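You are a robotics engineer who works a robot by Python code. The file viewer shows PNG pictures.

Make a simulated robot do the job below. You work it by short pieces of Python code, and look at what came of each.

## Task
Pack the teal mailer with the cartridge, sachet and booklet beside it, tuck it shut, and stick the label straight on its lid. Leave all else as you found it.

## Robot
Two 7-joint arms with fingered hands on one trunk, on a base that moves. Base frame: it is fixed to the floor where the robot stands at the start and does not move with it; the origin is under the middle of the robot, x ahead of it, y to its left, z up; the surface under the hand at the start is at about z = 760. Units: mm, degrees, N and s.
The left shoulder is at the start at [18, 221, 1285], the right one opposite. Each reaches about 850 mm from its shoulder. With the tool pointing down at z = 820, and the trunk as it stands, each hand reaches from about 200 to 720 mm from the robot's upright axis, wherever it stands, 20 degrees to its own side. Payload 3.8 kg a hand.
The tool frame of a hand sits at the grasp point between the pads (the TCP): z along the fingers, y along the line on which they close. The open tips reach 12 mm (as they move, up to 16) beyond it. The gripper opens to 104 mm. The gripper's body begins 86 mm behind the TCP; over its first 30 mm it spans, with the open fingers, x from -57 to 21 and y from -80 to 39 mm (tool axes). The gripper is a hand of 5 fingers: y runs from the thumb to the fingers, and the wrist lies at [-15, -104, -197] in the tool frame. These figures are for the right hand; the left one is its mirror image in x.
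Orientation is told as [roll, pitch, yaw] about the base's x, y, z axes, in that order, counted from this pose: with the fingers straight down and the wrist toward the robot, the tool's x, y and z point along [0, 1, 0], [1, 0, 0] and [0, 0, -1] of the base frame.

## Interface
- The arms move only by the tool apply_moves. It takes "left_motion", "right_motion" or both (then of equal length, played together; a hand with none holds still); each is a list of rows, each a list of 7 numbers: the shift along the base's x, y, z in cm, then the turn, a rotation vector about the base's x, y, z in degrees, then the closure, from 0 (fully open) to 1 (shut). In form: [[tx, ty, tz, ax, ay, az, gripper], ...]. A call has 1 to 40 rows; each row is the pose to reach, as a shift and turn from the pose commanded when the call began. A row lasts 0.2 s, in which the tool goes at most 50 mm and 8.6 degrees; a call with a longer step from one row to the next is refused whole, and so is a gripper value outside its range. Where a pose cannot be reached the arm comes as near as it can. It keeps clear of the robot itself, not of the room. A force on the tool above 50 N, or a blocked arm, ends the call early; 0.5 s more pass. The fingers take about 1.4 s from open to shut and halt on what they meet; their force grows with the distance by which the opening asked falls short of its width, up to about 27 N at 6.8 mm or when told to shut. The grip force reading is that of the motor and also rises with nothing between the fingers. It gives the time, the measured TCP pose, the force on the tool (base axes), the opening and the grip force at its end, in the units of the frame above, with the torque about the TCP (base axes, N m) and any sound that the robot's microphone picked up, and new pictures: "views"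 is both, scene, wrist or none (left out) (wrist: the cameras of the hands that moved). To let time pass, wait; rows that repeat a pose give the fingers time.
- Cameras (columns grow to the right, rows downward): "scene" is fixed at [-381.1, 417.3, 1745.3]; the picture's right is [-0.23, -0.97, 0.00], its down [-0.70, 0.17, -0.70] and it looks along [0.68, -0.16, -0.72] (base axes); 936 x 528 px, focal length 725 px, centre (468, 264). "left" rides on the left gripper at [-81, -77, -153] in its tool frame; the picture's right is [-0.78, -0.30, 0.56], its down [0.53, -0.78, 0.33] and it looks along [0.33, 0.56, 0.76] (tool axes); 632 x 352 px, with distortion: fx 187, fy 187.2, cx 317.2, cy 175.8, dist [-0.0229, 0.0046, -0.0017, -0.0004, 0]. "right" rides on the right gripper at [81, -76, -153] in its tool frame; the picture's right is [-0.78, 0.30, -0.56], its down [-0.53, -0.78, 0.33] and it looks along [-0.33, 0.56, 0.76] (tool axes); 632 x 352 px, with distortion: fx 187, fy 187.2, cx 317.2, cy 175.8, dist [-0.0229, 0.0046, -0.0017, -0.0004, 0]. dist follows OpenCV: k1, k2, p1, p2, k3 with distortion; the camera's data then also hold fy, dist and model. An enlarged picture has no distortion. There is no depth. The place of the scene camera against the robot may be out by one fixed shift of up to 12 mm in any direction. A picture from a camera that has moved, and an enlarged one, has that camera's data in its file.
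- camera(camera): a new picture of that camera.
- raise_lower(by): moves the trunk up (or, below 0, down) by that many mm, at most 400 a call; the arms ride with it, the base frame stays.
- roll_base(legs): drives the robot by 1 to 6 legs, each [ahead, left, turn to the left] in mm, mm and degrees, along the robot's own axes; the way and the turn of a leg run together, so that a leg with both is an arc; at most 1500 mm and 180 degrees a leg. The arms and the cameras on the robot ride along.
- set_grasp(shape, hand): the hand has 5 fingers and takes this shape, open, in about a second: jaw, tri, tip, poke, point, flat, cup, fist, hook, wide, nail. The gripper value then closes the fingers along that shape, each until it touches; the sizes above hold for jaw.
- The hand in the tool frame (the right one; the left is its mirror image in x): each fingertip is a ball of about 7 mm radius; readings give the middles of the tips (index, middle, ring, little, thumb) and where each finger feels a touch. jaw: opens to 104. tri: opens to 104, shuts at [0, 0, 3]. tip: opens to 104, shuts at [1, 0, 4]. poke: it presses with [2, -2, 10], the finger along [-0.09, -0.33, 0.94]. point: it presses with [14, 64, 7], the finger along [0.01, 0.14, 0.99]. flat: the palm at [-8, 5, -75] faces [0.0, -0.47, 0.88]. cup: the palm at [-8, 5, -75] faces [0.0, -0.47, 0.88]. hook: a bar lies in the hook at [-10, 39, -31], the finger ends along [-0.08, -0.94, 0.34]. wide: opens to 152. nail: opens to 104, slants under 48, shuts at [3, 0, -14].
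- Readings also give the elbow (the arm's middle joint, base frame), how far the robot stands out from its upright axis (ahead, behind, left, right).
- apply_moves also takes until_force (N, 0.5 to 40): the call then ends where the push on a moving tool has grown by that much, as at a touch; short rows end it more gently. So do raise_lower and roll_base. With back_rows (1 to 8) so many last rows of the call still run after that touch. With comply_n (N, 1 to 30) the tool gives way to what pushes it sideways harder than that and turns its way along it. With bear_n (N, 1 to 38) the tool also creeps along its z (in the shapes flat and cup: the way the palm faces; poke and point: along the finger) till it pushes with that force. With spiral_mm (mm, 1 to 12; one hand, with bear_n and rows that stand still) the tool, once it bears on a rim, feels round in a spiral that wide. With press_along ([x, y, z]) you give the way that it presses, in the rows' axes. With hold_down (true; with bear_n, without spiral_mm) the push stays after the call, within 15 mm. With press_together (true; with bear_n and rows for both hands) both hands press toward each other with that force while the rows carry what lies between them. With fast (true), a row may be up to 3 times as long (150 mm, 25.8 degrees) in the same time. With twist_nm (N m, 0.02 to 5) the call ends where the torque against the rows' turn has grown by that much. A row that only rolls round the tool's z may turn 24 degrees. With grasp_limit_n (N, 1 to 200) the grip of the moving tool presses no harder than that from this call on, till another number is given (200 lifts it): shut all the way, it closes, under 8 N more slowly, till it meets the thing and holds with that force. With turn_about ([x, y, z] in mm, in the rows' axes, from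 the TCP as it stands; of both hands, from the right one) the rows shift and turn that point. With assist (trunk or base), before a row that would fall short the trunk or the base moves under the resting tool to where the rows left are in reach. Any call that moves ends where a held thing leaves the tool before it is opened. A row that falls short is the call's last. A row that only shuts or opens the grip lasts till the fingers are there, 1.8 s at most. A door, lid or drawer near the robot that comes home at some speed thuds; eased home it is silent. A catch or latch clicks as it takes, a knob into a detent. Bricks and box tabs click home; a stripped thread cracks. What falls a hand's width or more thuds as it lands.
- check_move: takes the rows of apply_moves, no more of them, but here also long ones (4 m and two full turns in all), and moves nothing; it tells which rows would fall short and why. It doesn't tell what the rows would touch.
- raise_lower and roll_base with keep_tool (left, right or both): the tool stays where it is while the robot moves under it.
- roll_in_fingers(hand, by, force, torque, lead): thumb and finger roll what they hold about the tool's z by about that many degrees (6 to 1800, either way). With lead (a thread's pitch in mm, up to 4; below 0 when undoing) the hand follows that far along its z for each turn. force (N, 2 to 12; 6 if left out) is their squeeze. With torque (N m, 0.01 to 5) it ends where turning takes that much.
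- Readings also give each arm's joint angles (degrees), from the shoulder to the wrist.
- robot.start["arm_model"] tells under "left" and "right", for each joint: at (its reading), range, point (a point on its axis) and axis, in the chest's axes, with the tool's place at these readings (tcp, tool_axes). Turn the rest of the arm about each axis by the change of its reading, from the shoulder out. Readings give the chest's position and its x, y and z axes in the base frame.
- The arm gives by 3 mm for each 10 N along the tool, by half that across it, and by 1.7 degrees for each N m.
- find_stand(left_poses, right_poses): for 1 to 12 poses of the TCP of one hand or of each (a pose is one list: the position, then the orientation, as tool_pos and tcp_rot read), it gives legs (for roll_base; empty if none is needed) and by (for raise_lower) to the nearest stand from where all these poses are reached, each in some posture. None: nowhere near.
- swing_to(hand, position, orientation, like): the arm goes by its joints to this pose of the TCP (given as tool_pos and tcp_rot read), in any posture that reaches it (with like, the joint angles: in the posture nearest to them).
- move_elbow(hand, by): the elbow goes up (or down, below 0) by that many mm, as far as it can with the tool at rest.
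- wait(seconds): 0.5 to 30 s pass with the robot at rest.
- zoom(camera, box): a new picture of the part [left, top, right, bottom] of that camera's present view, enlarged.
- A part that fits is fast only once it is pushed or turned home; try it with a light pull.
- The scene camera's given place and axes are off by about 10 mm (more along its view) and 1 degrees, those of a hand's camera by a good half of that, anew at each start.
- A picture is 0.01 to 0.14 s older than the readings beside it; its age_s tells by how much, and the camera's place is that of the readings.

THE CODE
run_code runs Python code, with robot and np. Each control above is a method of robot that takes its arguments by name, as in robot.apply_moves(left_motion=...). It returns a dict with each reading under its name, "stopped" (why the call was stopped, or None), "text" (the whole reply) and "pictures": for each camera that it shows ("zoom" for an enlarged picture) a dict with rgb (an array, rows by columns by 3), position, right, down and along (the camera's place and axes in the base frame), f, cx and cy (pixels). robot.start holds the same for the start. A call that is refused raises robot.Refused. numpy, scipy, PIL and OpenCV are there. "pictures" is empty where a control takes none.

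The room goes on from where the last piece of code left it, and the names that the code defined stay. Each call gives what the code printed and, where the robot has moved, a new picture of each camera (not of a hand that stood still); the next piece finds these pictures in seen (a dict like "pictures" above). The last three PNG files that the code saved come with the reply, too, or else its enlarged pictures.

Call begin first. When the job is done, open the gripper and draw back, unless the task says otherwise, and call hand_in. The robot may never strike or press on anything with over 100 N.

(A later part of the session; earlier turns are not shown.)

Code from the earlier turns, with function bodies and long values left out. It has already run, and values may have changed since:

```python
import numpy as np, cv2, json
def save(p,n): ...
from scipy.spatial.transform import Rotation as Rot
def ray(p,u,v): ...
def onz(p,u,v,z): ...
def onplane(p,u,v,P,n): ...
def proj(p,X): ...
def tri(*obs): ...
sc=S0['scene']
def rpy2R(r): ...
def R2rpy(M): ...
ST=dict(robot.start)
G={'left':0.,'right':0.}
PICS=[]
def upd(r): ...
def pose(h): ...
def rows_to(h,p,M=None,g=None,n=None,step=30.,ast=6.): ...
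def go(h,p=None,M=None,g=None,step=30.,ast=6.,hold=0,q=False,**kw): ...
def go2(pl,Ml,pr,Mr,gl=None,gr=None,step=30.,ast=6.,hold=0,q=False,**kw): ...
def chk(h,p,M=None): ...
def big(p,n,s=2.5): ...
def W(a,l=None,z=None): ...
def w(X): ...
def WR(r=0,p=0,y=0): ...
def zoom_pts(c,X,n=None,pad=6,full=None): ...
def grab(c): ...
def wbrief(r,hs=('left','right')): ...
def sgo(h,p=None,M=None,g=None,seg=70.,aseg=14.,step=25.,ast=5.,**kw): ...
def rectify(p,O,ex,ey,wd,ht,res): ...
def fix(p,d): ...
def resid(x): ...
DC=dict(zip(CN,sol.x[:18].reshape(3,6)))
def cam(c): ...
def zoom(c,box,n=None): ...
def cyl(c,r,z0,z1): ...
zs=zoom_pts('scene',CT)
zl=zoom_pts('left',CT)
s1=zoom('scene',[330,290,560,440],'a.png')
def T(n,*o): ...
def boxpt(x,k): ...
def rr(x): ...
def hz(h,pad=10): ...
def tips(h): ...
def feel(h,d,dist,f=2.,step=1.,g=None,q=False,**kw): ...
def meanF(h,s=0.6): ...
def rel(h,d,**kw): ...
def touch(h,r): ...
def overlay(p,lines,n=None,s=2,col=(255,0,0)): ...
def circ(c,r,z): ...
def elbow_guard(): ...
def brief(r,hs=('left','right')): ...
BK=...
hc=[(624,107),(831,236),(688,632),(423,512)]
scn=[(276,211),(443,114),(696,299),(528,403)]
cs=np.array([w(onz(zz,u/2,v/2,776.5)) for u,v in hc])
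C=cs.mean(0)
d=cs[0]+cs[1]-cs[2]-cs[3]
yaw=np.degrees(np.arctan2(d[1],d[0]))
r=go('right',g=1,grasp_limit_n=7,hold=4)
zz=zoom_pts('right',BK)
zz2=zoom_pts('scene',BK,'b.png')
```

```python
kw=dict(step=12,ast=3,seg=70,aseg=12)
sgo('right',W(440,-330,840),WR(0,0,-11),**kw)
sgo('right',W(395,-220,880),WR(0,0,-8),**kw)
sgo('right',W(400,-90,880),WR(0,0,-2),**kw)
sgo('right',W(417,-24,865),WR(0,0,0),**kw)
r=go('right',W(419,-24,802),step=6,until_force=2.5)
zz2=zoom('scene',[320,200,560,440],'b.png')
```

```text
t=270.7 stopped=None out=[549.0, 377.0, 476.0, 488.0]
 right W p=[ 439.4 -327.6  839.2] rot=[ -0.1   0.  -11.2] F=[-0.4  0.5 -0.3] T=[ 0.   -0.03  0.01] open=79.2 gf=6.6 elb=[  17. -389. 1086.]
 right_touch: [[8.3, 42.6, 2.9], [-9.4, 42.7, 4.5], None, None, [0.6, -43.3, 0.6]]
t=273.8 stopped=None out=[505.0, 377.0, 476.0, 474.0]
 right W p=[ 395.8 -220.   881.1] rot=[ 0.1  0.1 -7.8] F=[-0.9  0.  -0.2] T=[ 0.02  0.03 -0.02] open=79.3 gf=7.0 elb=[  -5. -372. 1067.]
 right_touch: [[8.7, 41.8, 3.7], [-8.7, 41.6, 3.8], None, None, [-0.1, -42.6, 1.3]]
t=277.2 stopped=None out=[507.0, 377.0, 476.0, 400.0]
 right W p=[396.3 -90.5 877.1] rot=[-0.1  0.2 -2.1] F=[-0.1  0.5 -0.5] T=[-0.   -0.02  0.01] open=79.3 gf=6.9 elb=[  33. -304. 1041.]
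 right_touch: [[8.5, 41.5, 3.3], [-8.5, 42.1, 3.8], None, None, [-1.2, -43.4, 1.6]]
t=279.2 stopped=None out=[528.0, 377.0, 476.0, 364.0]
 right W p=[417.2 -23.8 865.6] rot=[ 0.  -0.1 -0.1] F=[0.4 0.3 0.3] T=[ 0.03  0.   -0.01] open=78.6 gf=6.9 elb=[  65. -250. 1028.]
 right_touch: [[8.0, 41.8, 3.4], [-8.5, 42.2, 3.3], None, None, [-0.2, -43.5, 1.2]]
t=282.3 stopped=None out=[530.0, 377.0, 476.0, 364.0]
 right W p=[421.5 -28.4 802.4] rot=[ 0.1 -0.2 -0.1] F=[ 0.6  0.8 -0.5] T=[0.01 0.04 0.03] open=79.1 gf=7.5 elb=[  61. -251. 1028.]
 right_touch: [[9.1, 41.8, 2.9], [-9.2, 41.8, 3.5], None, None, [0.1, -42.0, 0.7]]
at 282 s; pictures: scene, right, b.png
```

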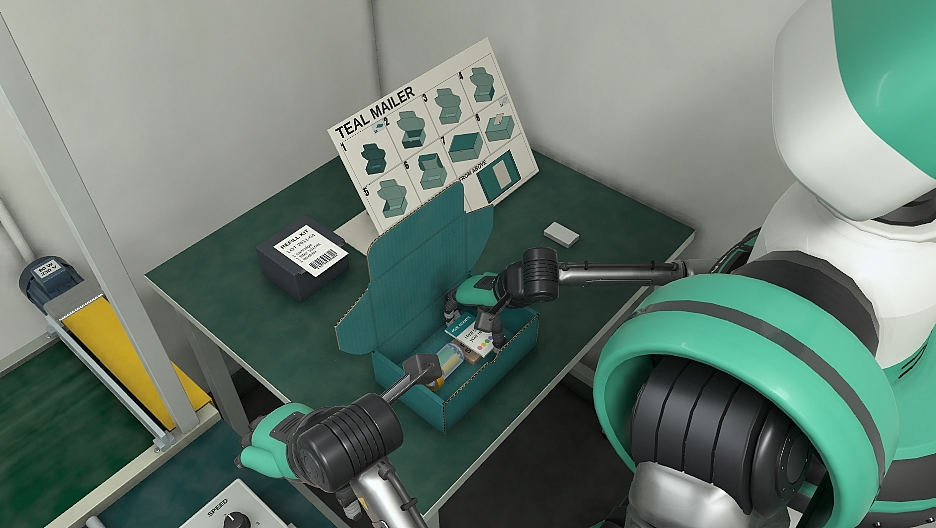

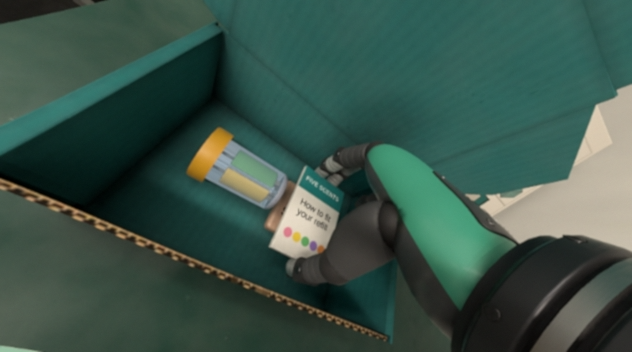

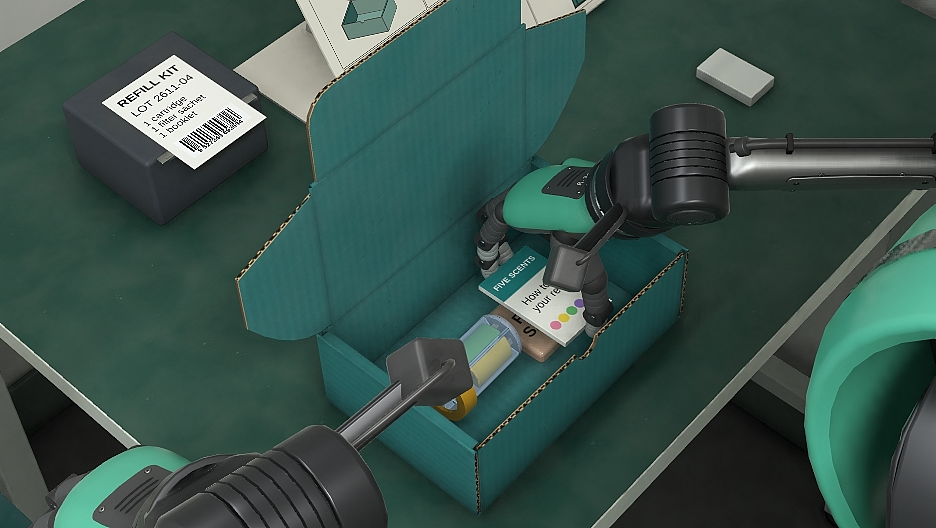

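```python
r=feel('right',(0,0.1,-1),28,f=1.8,step=1.2)
if r['stopped'] and pose('right')[0][2]<786:
    go('right',g=0.15,hold=2)
    rel('right',(-4,0,25),step=5)
    rel('right',(-6,0,90),step=12)
zz2=zoom('scene',[320,200,560,440],'b.png')
```

```text
t=287.5 stopped=stopped in row 24 (right hand): the force on the tool changed by as much as was asked; the commanded pose now lies on the row's line, as far along as the tool got out=[531.0, 377.0, 476.0, 364.0]
 right W p=[421.  -22.6 778.3] rot=[-0.1  0.1  0. ] F=[ 1.2 -0.1  0.1] T=[ 0.   -0.03 -0.01] open=79.8 gf=6.9 elb=[  60. -237. 1023.]
 right_touch: [[8.8, 41.0, 2.8], [-9.2, 41.7, 3.3], None, None, [0.4, -43.4, 1.5]]
t=289.2 stopped=None out=[532.0, 377.0, 476.0, 364.0]
 right W p=[419.9 -24.1 778.6] rot=[-0.1  0.2 -0. ] F=[-0.1  0.8 -0.3] T=[-0.01 -0.01  0.01] open=86.4 gf=0.1 elb=[  60. -240. 1027.]
t=290.9 stopped=None out=[529.0, 377.0, 476.0, 364.0]
 right W p=[416.5 -22.9 803.6] rot=[-0.1  0.2 -0. ] F=[-0.   1.  -0.3] T=[ 0.   -0.01  0.01] open=86.4 gf=0.0 elb=[  57. -247. 1027.]
t=292.9 stopped=None out=[521.0, 377.0, 476.0, 364.0]
 right W p=[409.9 -23.  894.6] rot=[-0.1  0.2 -0. ] F=[ 0.9  0.1 -0.7] T=[ 0.02 -0.01  0.01] open=86.4 gf=0.0 elb=[  63. -252. 1029.]
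at 293 s; pictures: scene, right, b.png
```

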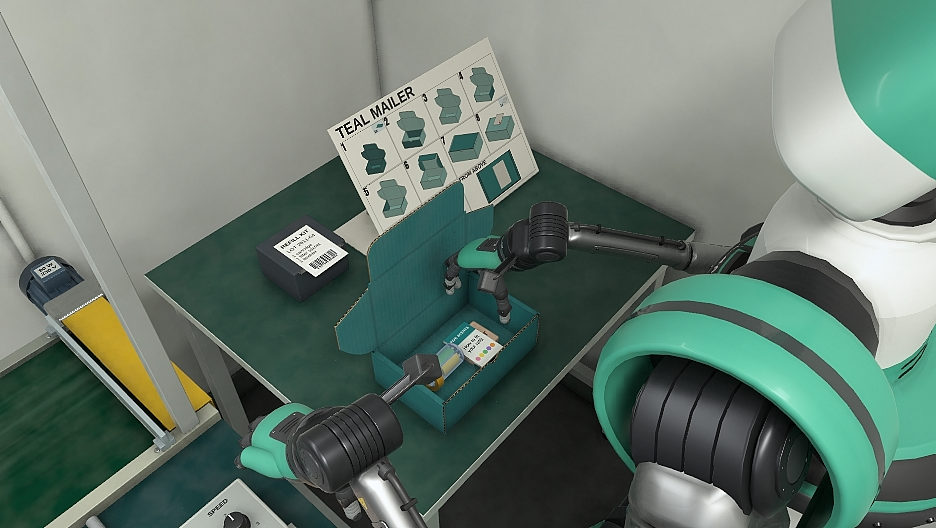

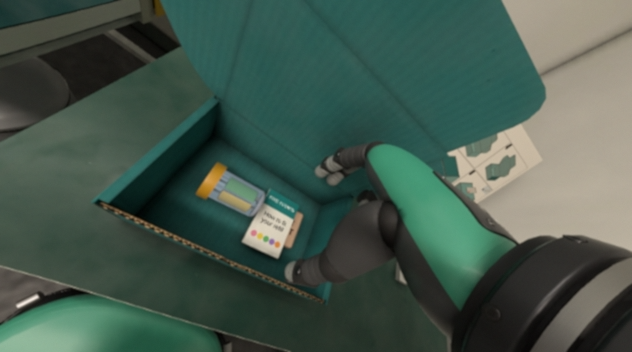

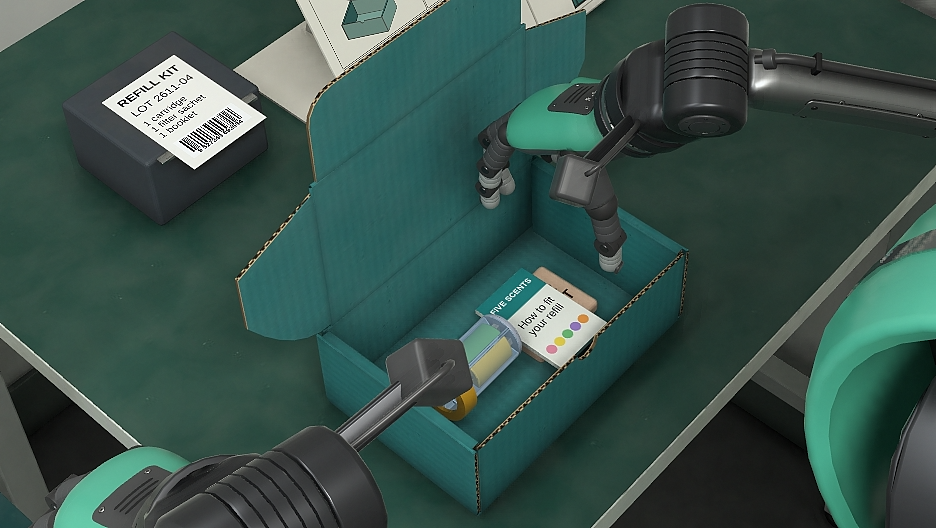

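```python
lp=[p for p in PICS if p.get('cam')=='left']
for p in lp: print(w(p['tcp'][0]),end=';')
pA=[p for p in lp if np.linalg.norm(w(p['tcp'][0])-[329,288,1019])<6][-1];pB=[p for p in lp if np.linalg.norm(w(p['tcp'][0])-[302.8,380,953])<6][-1]
print();T('estop',(pA,299,238),(pB,311,211));T('panel corner',(pA,314,176),(pB,318,145),(fix(sc,DC['scene']),239,479))
T('post base',(pA,318,133),(pB,312,110),(fix(sc,DC['scene']),187,425))
T('bench corner',(pA,369,266),(pB,402,233))
sgo('right',W(380,-20,1000),WR(0,0,0))
sgo('right',W(390,0,1110),WR(0,0,0))
TK=np.array([W(a,l,z) for a in(480,505) for l in(-100,125) for z in(970,1075)])
zz=zoom_pts('right',TK);zz2=zoom_pts('scene',TK,'b.png');big(zz,'a.png',2)
```

```text
[329.4 -69.6 940.6];[329.4 -69.6 940.6];[330.8  90.7 980.7];[359.5 232.  999.5];[ 329.2  288.2 1018.7];[302.8 380.3 952.8];
estop [354.6 437.7 856.4] [1.4, 1.4]
panel corner [493.8 394.8 826.5] [1.5, 1.2, 2.1]
post base [652.3 383.2 784.2] [1.4, 2.0, 3.0]
bench corner [283.8 343.4 757.3] [1.1, 1.1]
t=295.2 stopped=None out=[490.0, 377.0, 476.0, 364.0]
 right W p=[ 378.6  -20.2 1000.3] rot=[-0.1  0.  -0. ] F=[-0.1 -0.6  0.7] T=[-0.02  0.    0.01] open=86.4 gf=0.0 elb=[  84. -244. 1032.]
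t=297.1 stopped=None out=[503.0, 377.0, 476.0, 364.0]
 right W p=[ 392.1   -0.5 1108.6] rot=[ 0.   0.  -0.1] F=[-0.5 -0.2 -0.4] T=[-0.04  0.03  0.02] open=86.4 gf=0.0 elb=[ 178. -241. 1091.]
at 297 s; pictures: scene, right, b.png, a.png
```

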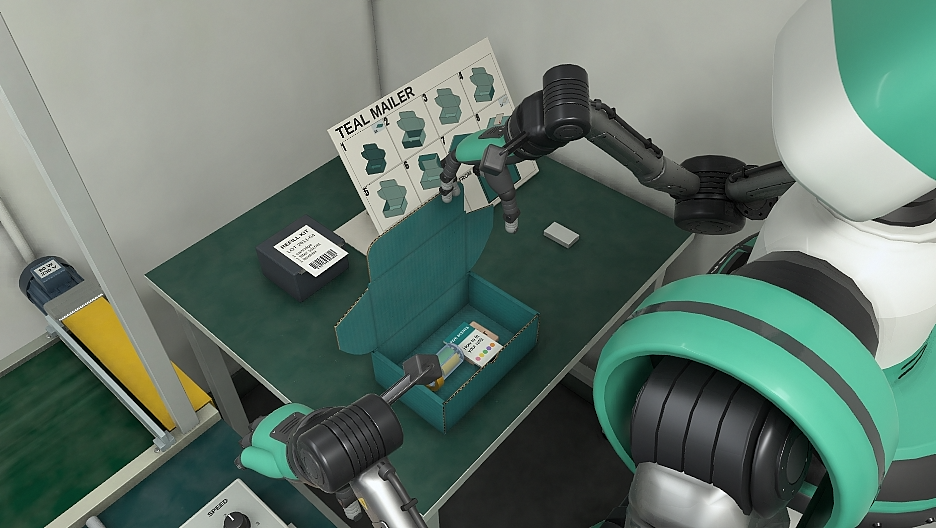

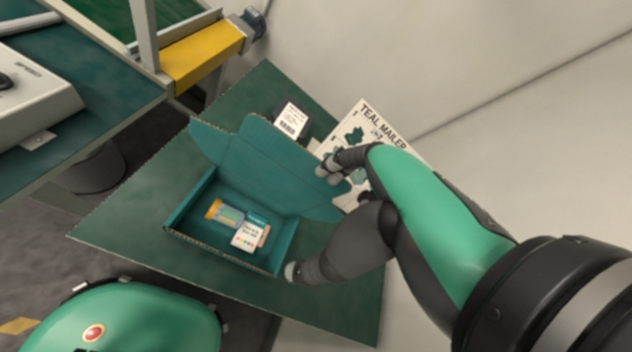

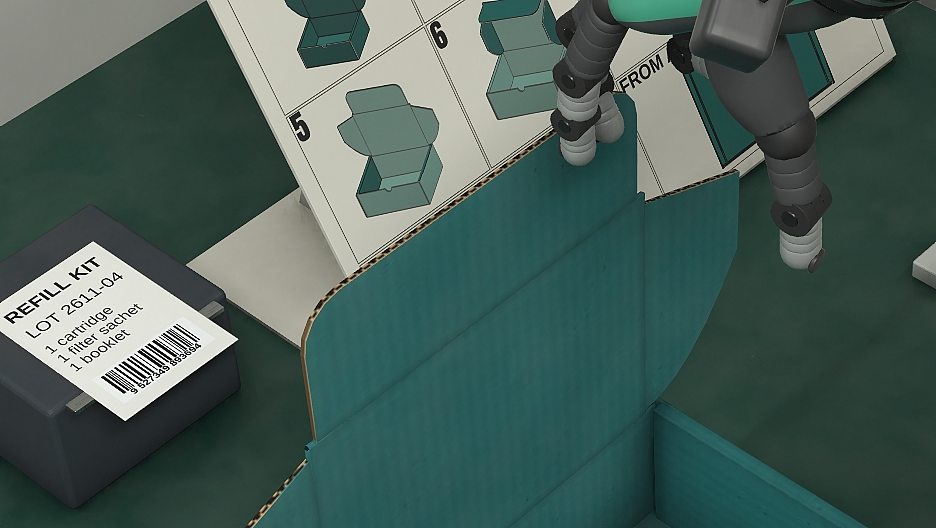

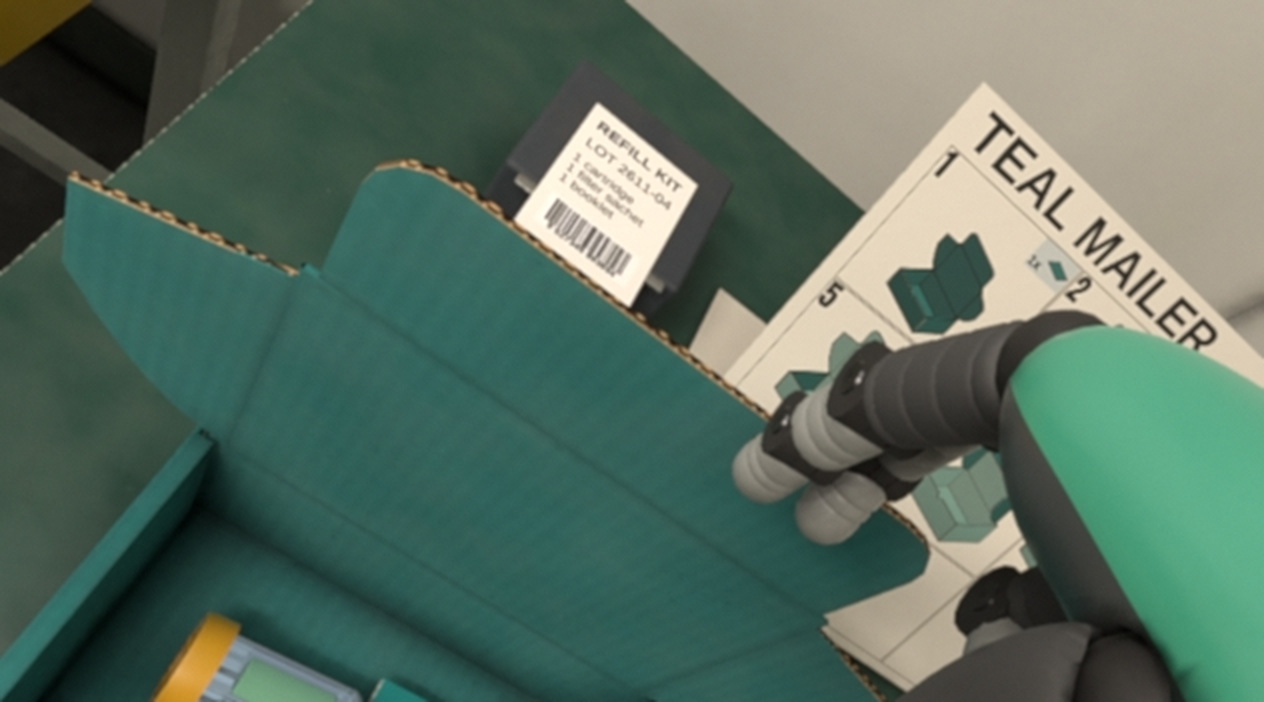

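```python
T('lid TL',(zz,303/2,262/2),(zz2,305,446));T('lid TR',(zz,824/2,620/2),(zz2,644,193));T('tuck base L',(zz,323/2,272/2),(zz2,316,441))
T('hinge L',(zz,226/2,445/2),(s1,231,203));T('L ear tip',(zz,70/2,175/2),(s1,81,130));T('L ear low',(zz,63/2,258/2),(s1,97,209))
for uv in[(440,172),(760,412),(900,518)]: print(w(onplane(zz,uv[0]/2,uv[1]/2,W(495,15,0),W(1,-0.023,0))))
for uv in[(340,285),(552,133)]: print(w(onplane(zz2,*uv,W(495,15,0),W(1,-0.023,0))))
sgo('left',W(420,300,1000),WR(-35,0,0))
sgo('left',W(500,270,960),WR(-65,0,0))
```

```text
lid TL [497.1 119.6 990.3] [1.5, 1.5]
lid TR [490.3 -88.9 991.5] [0.3, 0.3]
tuck base L [497.9 113.6 988.9] [0.5, 0.5]
hinge L [496.3 119.4 844.9] [1.4, 1.4]
L ear tip [497.4 188.  959.2] [1.6, 1.6]
L ear low [497.3 188.6 909.3] [1.1, 1.1]
[ 496.9   98.5 1057.9]
[ 494.5   -7.4 1058.7]
[ 493.2  -63.4 1058.7]
[ 496.8   91.5 1062.9]
[ 493.9  -32.6 1062. ]
t=300.7 stopped=None out=[531.0, 377.0, 456.0, 364.0]
 left W p=[ 418.   301.2 1001.1] rot=[-34.7  -0.2   0.1] F=[-0.7 -0.3 -0.1] T=[ 0.04 -0.02  0.04] open=103.8 gf=0.0 elb=[   4.  389. 1050.]
t=303.9 stopped=None out=[614.0, 377.0, 491.0, 364.0]
 left W p=[499.8 268.6 958.9] rot=[-65.3   0.   -0.2] F=[ 0.2 -0.1 -0.6] T=[-0.01 -0.02  0.  ] open=103.8 gf=0.0 elb=[  88.  343. 1046.]
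at 304 s; pictures: scene, left
```

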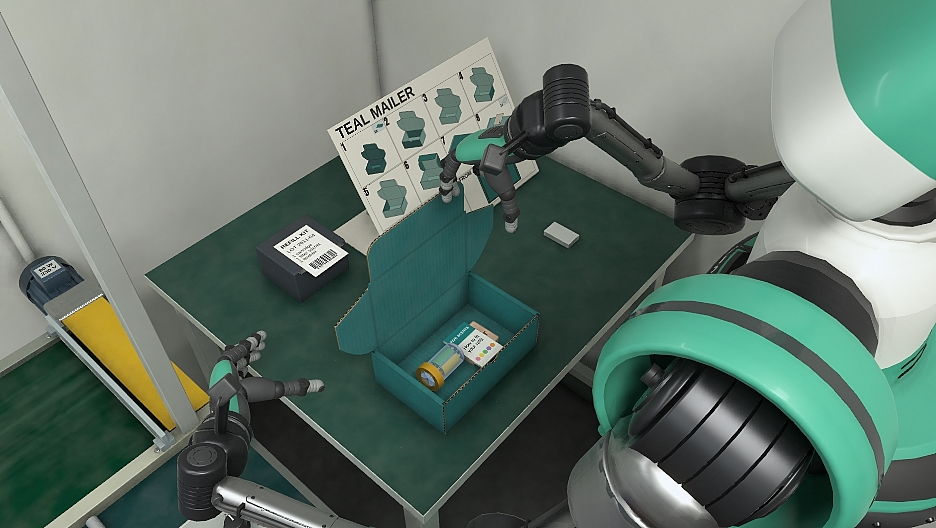

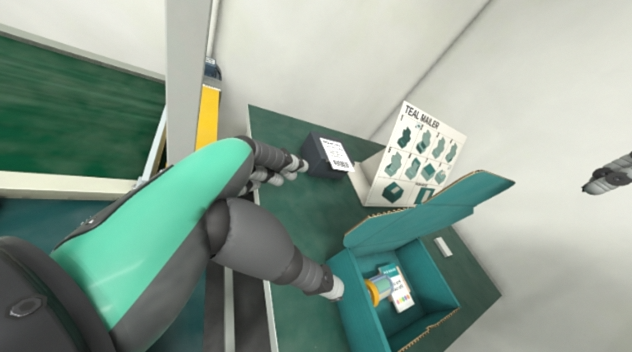

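```python
BY=-1.4
go('right',g=0.6,hold=1,q=True)
sgo('right',W(496,15,1100),WR(0,0,BY))
r=go('right',W(496,15,1047),step=5,until_force=2)
print(tips('right'))
LID=np.array([W(a,l,z) for a in(340,560) for l in(-100,130) for z in(800,1080)])
def look(l=True,s=True):
    global zl,zs
    if l: zl=zoom('left',[320,100,632,352]);big(zl,'a.png',1.8)
    if s: zs=zoom('scene',[310,160,570,440],'b.png')
look()
def arc_rows(h,C,axis,a0,a1,n,g=None,rot=1.0,shift=(0,0,0)):
    p,M=pose(h);rows=[];g=G[h] if g is None else g
    for i in range(1,n+1):
        t=(a1-a0)*i/n;Q=Rot.from_rotvec(axis*t,degrees=True)
        d=C+Q.apply(p-C)-p+W(shift)*i/n
        rows.append(list(d/10)+list(axis*t*rot)+[g])
    return rows
AX=W(-np.sin(np.radians(BY)),np.cos(np.radians(BY)),0)
print(robot.check_move(right_motion=arc_rows('right',W(494.5,15,988),AX,0,-100,25))['text'])
```

```text
t=307.9 stopped=None out=[613.0, 377.0, 491.0, 364.0]
 right W p=[ 495.9   16.4 1097.8] rot=[-0.1  0.3 -1.4] F=[-0.1 -0.8  0.7] T=[-0.04 -0.01  0.  ] open=42.3 gf=0.0 elb=[ 223. -237. 1149.]
t=310.5 stopped=None out=[613.0, 377.0, 491.0, 364.0]
 right W p=[ 496.3   14.2 1045.6] rot=[-0.1  0.2 -1.4] F=[-0.3 -0.1  0.3] T=[-0.01  0.04 -0.03] open=42.3 gf=0.1 elb=[ 209. -247. 1127.]
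[[ 524.7   22.1 1041.8]
 [ 525.     4.8 1041. ]
 [ 488.8   -9.9 1100.6]
 [ 487.4  -21.  1107.5]
 [ 467.8   15.3 1042.8]]
every row is in reach
right fingertips at the last pose, as now bent (base frame): [[335.0, 282.0, 1010.0], [345.0, 267.0, 1010.0], [312.0, 224.0, 965.0], [313.0, 211.0, 963.0], [347.0, 280.0, 953.0]]
at 311 s; pictures: scene, right, a.png, b.png
```

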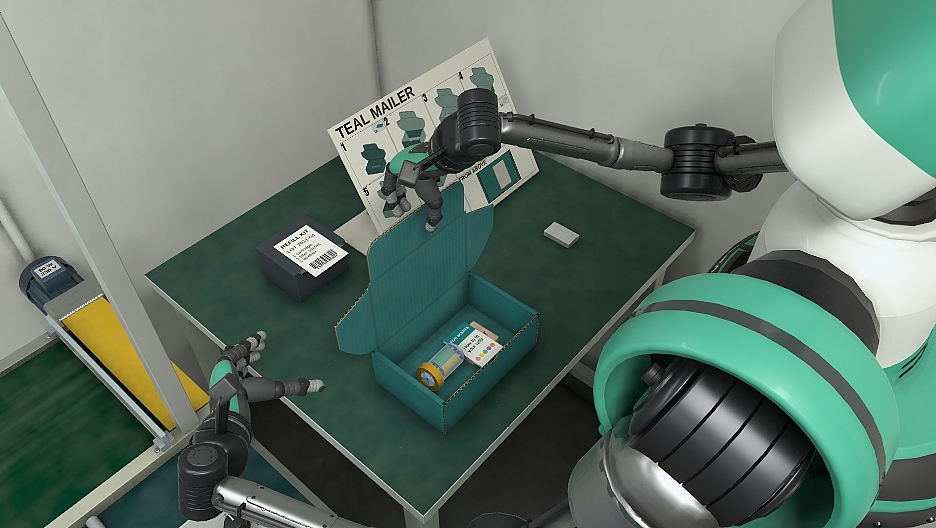

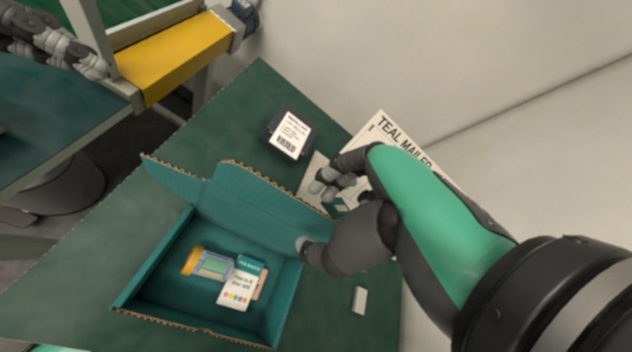

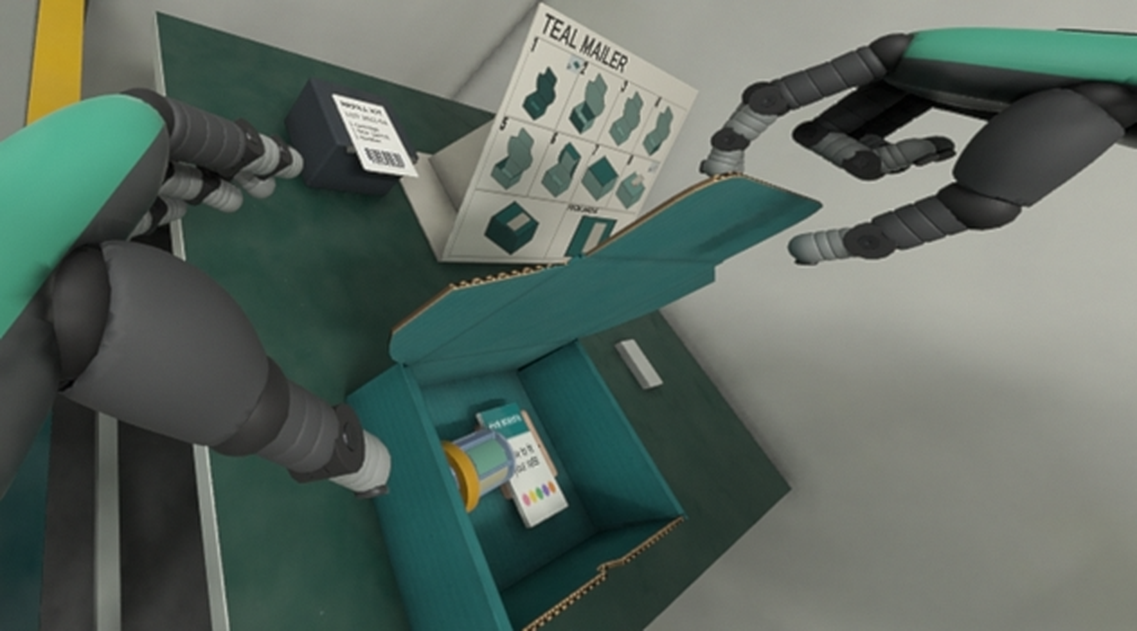

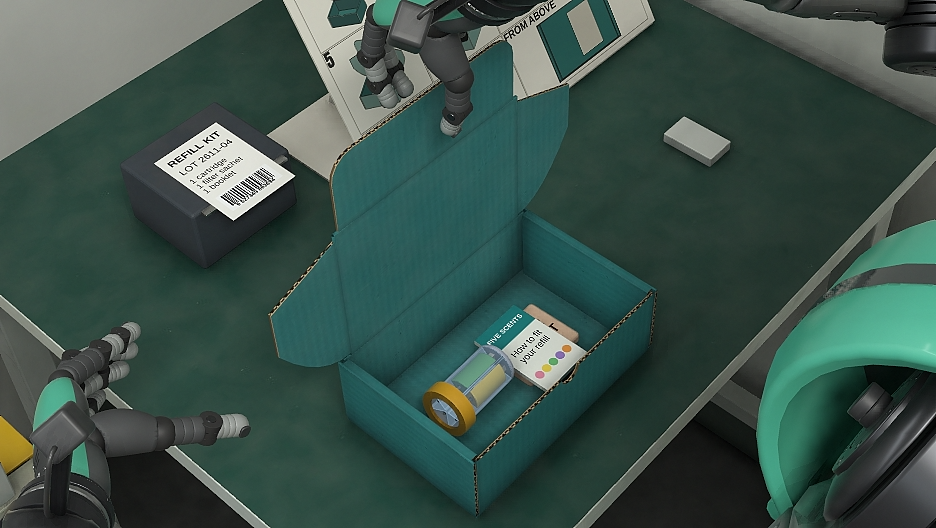

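```python
r=go('right',g=1,grasp_limit_n=10,hold=4);print(meanF('right'),tips('right'))
CR=W(494.5,15,987.5)
r=upd(robot.apply_moves(right_motion=arc_rows('right',CR,AX,0,-35,12),until_force=8));brief(r,('right',));print(meanF('right'))
look()
```

```text
t=313.7 stopped=None out=[613.0, 377.0, 491.0, 364.0]
 right W p=[ 496.3   16.4 1046.5] rot=[-0.1  0.2 -1.4] F=[ 0.4 -0.8  0.6] T=[ 0.03  0.02 -0.06] open=0.0 gf=10.1 elb=[ 209. -245. 1127.]
 right_touch: [[9.4, -0.5, 3.5], [-10.2, -1.1, 2.9], None, None, [0.2, -4.1, 2.8]]
[-0.1 -0.2 -0.1] [[ 500.7   25.3 1042.7]
 [ 501.2    7.4 1043.1]
 [ 490.6   -8.5 1111.2]
 [ 489.8  -20.8 1116. ]
 [ 486.9   16.7 1043.4]]
t=317.6 stopped=stopped in row 12 (right hand): the force on the tool changed by as much as was asked; the commanded pose now lies on the row's line, as far along as the tool got out=[613.0, 377.0, 491.0, 385.0]
 right W p=[ 463.4   14.9 1044.4] rot=[  0.2 -33.9  -1.8] F=[0.7 1.  1.7] T=[-0.    0.05 -0.03] open=0.0 gf=9.9 elb=[ 152. -297. 1091.]
 right_touch: [[8.2, 1.2, 1.8], [-8.9, 0.9, 2.4], None, None, [-0.1, -3.7, 4.0]]
[-0.4  0.3  2.4]
at 318 s; pictures: scene, right, a.png, b.png
```

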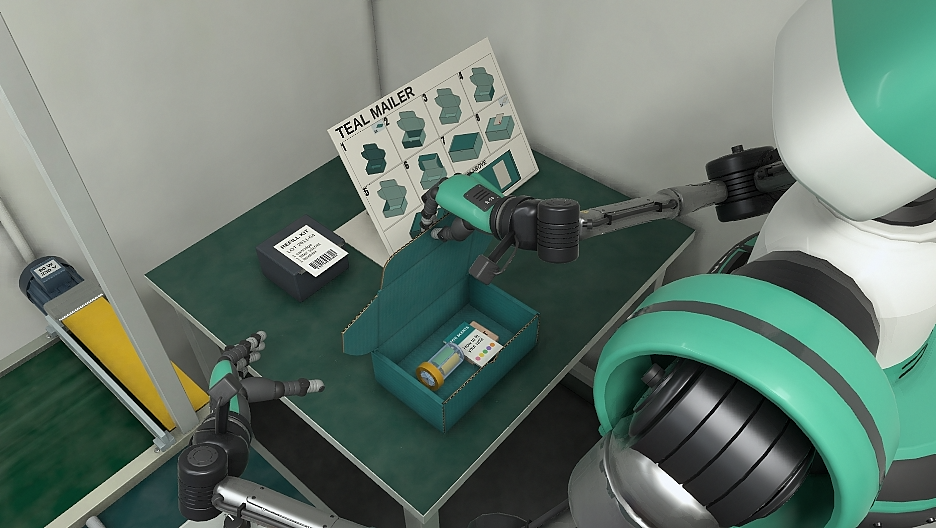

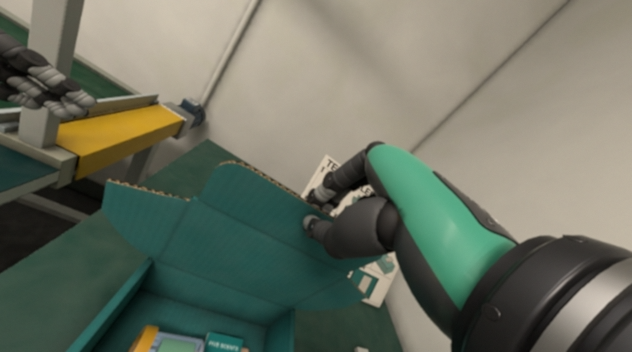

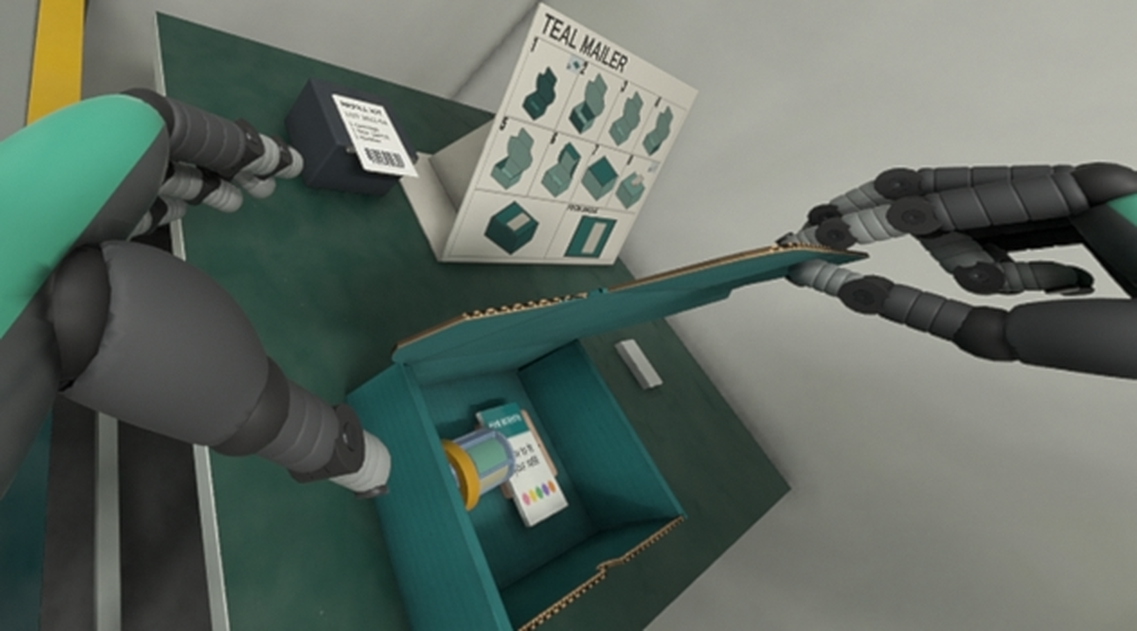

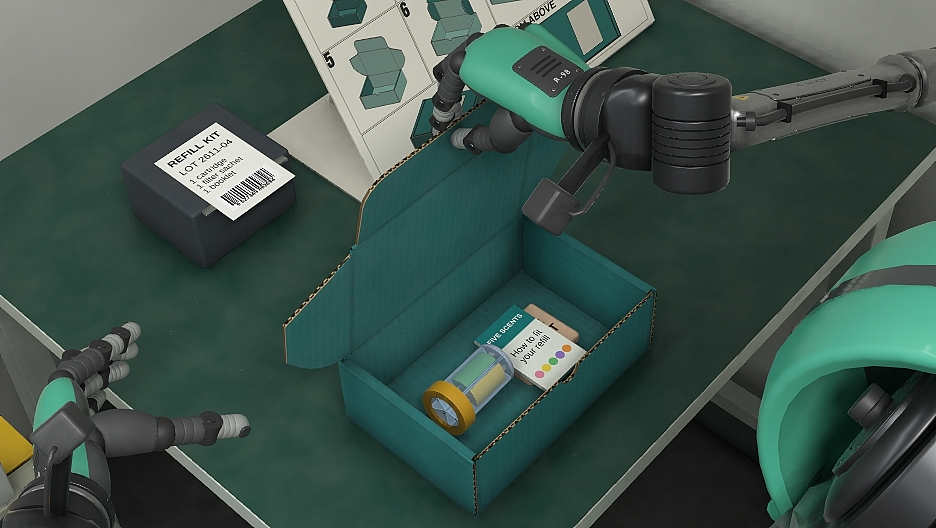

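```python
BOX=dict(a=420.5,l=14.5,yaw=-1.4)
def B2W(P,B=None):
    B=B or BOX;P=np.array(P,float);return P@Rot.from_euler('z',B['yaw'],degrees=True).as_matrix().T+np.array([B['a'],B['l'],0])
HA,HZ,LL,TL=74.,841.5,147.,71.
def lidframe(th):
    t=np.radians(th);u=np.array([-np.sin(t),0,np.cos(t)]);n=np.array([-np.cos(t),0,-np.sin(t)]);return np.array([HA,0,HZ]),u,n
def model(th,ph,pl,pr,B=None):
    H,u,n=lidframe(th);y=np.array([0,1.,0]);C=H+LL*u;f=np.radians(ph);v=u*np.cos(f)+n*np.sin(f)
    out=[[H+104*y,C+104*y,C-104*y,H-104*y,H+104*y],[C+100*y,C+100*y+(TL-20)*v,C+94*y+(TL-6)*v,C+80*y+TL*v,C-80*y+TL*v,C-94*y+(TL-6)*v,C-100*y+(TL-20)*v,C-100*y]]
    for s,ps in((1,pl),(-1,pr)):
        e=s*y*np.cos(np.radians(ps))+n*np.sin(np.radians(ps));O=H+s*103*y
        out.append([O+141*u,O+117*u+71*e,O+67*u+71*e,O+38*u+48*e,O+17*u+24*e,O+4*u])
    out.append([[x*75.5,yy*116,842] for x,yy in[(1,1),(-1,1),(-1,-1),(1,-1),(1,1)]])
    out.append([[75.5,116,760.5],[-75.5,116,760.5],[-75.5,-116,760.5]])
    return [B2W(np.array(o),B) for o in out]
def ov(th,ph,pl,pr,B=None):
    m=model(th,ph,pl,pr,B);overlay(zl,m,'a.png',1.8);overlay(zs,m,'b.png',1.2)
p,M=pose('right')
go('right',g=1,grasp_limit_n=20,hold=2);print(meanF('right'))
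r=go('right',p,Rot.from_rotvec(AX*-12,degrees=True).as_matrix()@M,ast=2,until_force=6);print(meanF('right'),w(ST['right_torque'])*100)
r=feel('right',(0.25,0,-1),5,f=5,step=.7);print(meanF('right'),w(ST['right_torque'])*100)
look();ov(8,0,0,0)
```

```text
t=318.8 stopped=None out=[613.0, 377.0, 491.0, 385.0]
 right W p=[ 463.5   14.2 1044.2] rot=[  0.3 -33.8  -1.8] F=[ 1.  -0.7  2. ] T=[ 0.04  0.03 -0.08] open=0.0 gf=20.0 elb=[ 152. -297. 1091.]
 right_touch: [[10.0, 0.6, 2.8], [-7.6, 1.0, 2.4], None, None, [0.6, -3.5, 4.1]]
[ 0.1 -0.8  2.2]
t=321.4 stopped=None out=[613.0, 377.0, 491.0, 390.0]
 right W p=[ 461.3   15.3 1041.6] rot=[  0.5 -45.9  -1.9] F=[-0.7  1.4  2.5] T=[-0.    0.16  0.01] open=0.0 gf=19.9 elb=[ 140. -305. 1084.]
 right_touch: [[9.2, 2.8, -2.8], [-9.1, 0.4, 1.0], None, None, [-0.3, -4.5, 4.0]]
[-0.9  1.4  1.6] [ 7.2 19.6 -5. ]
t=324.0 stopped=stopped in row 8 (right hand): the force on the tool changed by as much as was asked; the commanded pose now lies on the row's line, as far along as the tool got out=[613.0, 377.0, 491.0, 390.0]
 right W p=[ 463.2   16.3 1041.9] rot=[  0.4 -45.8  -2. ] F=[-1.4  2.2  2.4] T=[-0.    0.18 -0.02] open=0.0 gf=19.5 elb=[ 140. -305. 1084.]
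 right_touch: [[9.0, 2.9, -1.5], [-9.2, 0.6, 1.6], None, None, [1.0, -3.9, 3.9]]
[-0.5  1.8  2.4] [ 2. 11. -5.]
at 325 s; pictures: scene, right, a.png, b.png
```

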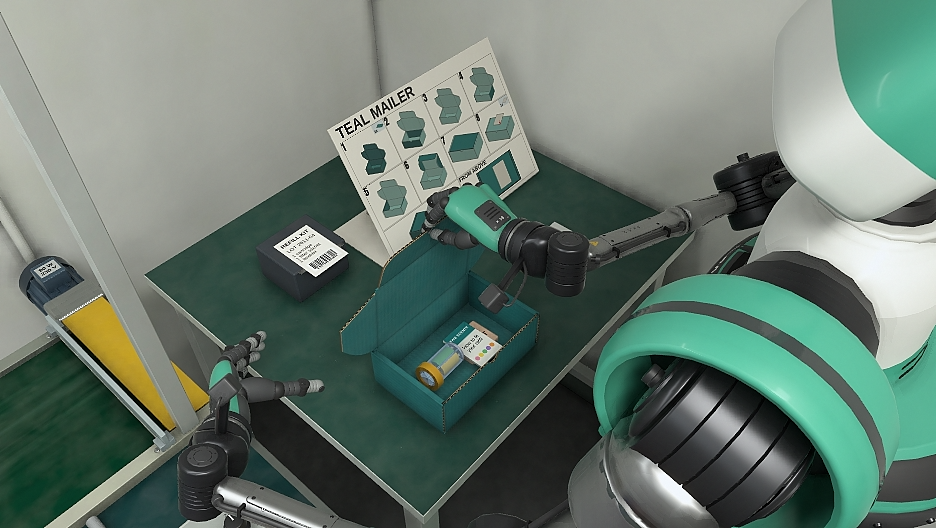

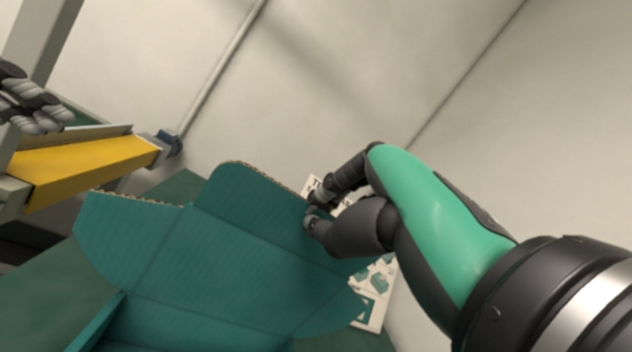

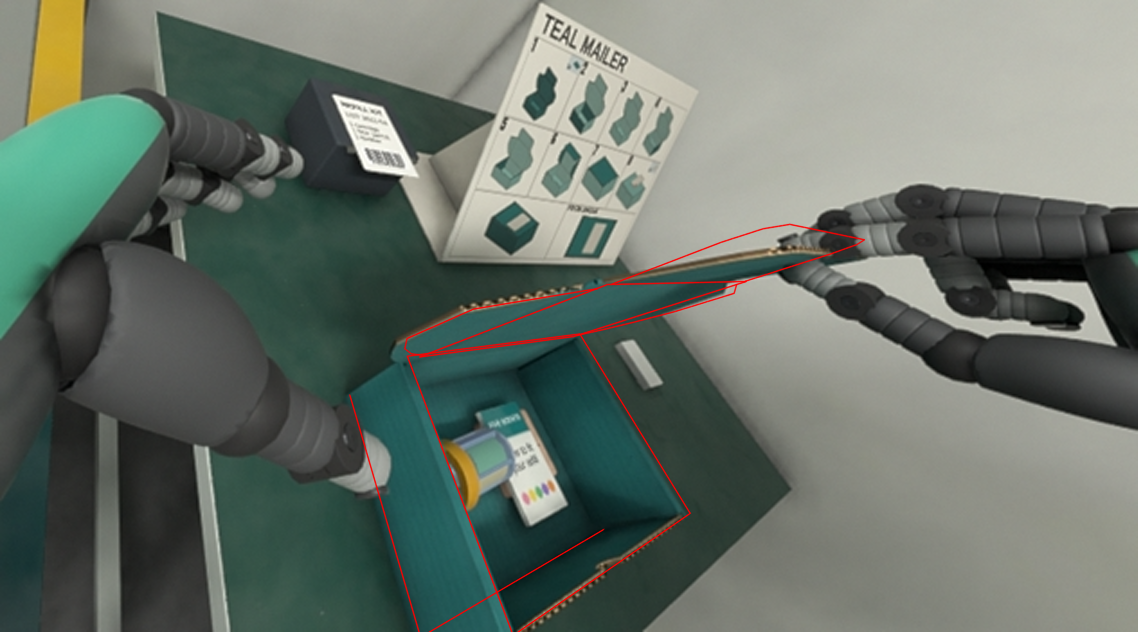

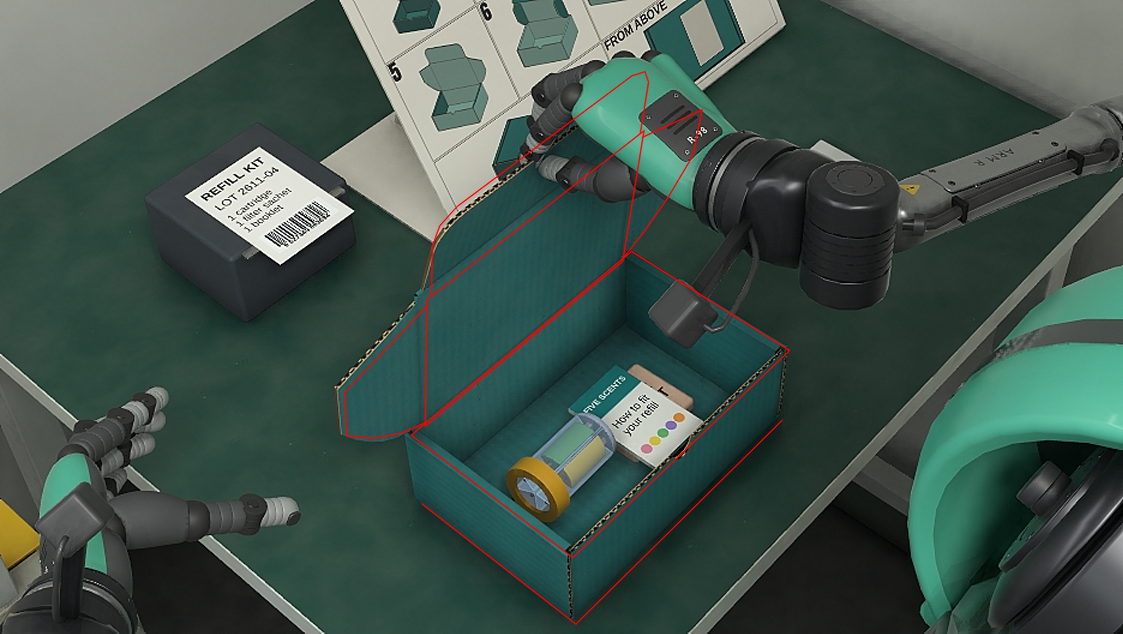

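```python
r=feel('right',(0.12,0,-1),12,f=13,step=1);print(meanF('right'),w(ST['right_torque'])*100)
look();ov(0,30,0,0)
```

```text
t=327.6 stopped=None out=[612.0, 377.0, 491.0, 389.0]
 right W p=[ 463.    16.1 1037.4] rot=[  0.8 -46.6  -2.2] F=[-1.6 -1.4 12.9] T=[ 0.02 -0.01  0.02] open=0.0 gf=20.5 elb=[ 133. -302. 1079.]
 right_touch: [[7.5, 0.3, 2.5], [-11.9, 0.4, 2.5], None, None, [-1.2, -3.3, 4.2]]
[-1.4 -0.3 11.9] [ 4.8  1.4 -1. ]
at 328 s; pictures: scene, right, a.png, b.png
```

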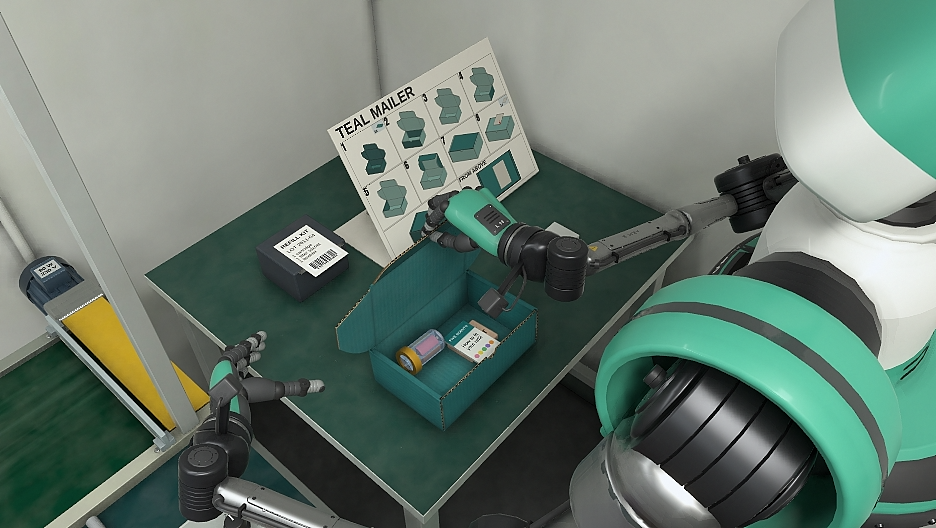

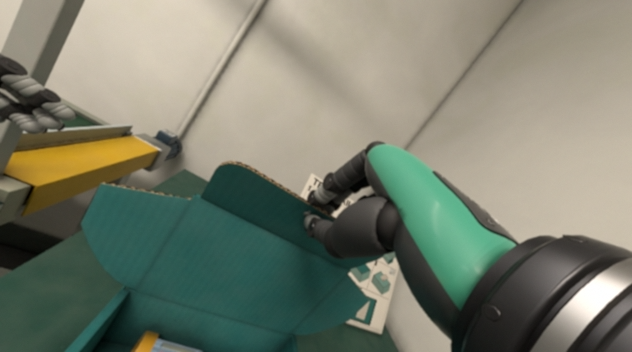

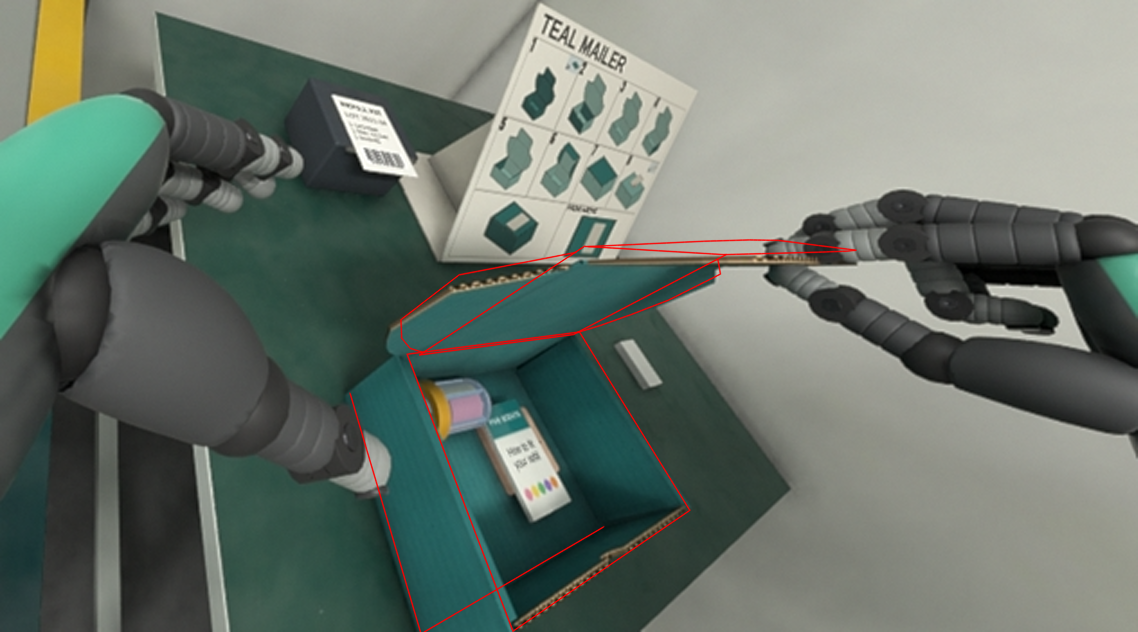

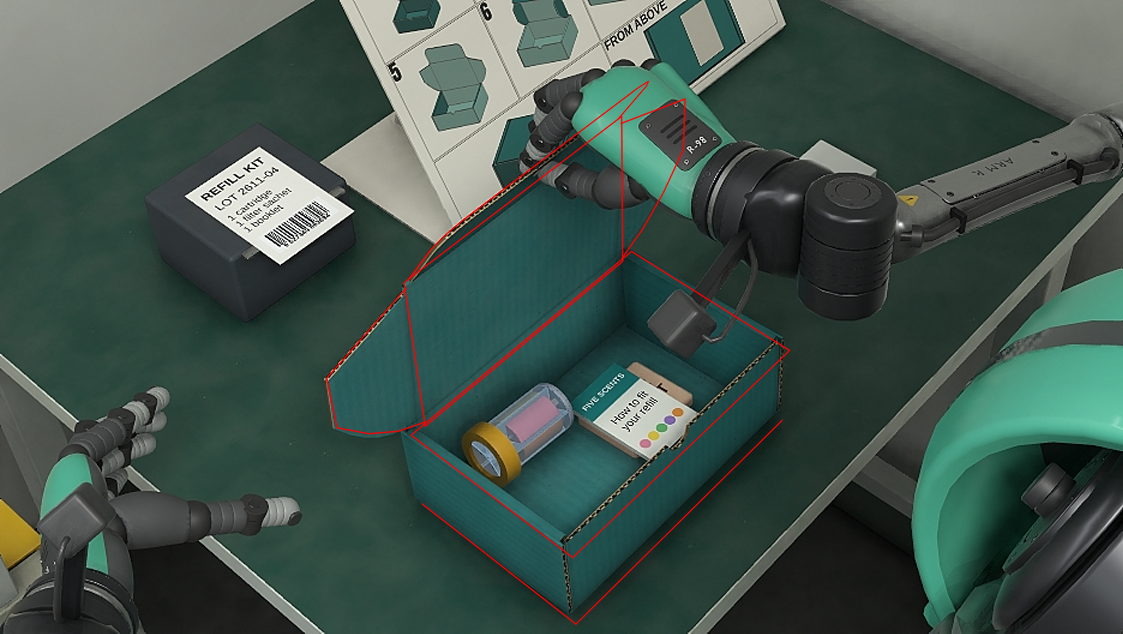

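```python
r=upd(robot.apply_moves(right_motion=arc_rows('right',CR,AX,0,-32,12,rot=0.55,shift=(-3,0,2)),until_force=20));brief(r,('right',));print(meanF('right'))
look();ov(2,60,0,0)
```

```text
t=331.1 stopped=None out=[612.0, 377.0, 491.0, 389.0]
 right W p=[ 440.    15.8 1010.3] rot=[  1.  -64.1  -2.4] F=[-2.5  0.7  5.5] T=[ 0.06 -0.01 -0.01] open=0.0 gf=20.1 elb=[ 118. -299. 1065.]
 right_touch: [[7.7, -0.9, 4.2], [-7.0, -1.4, 3.3], None, None, [0.1, -4.4, 3.6]]
[-1.2  0.1  5.2]
at 332 s; pictures: scene, right, a.png, b.png
```

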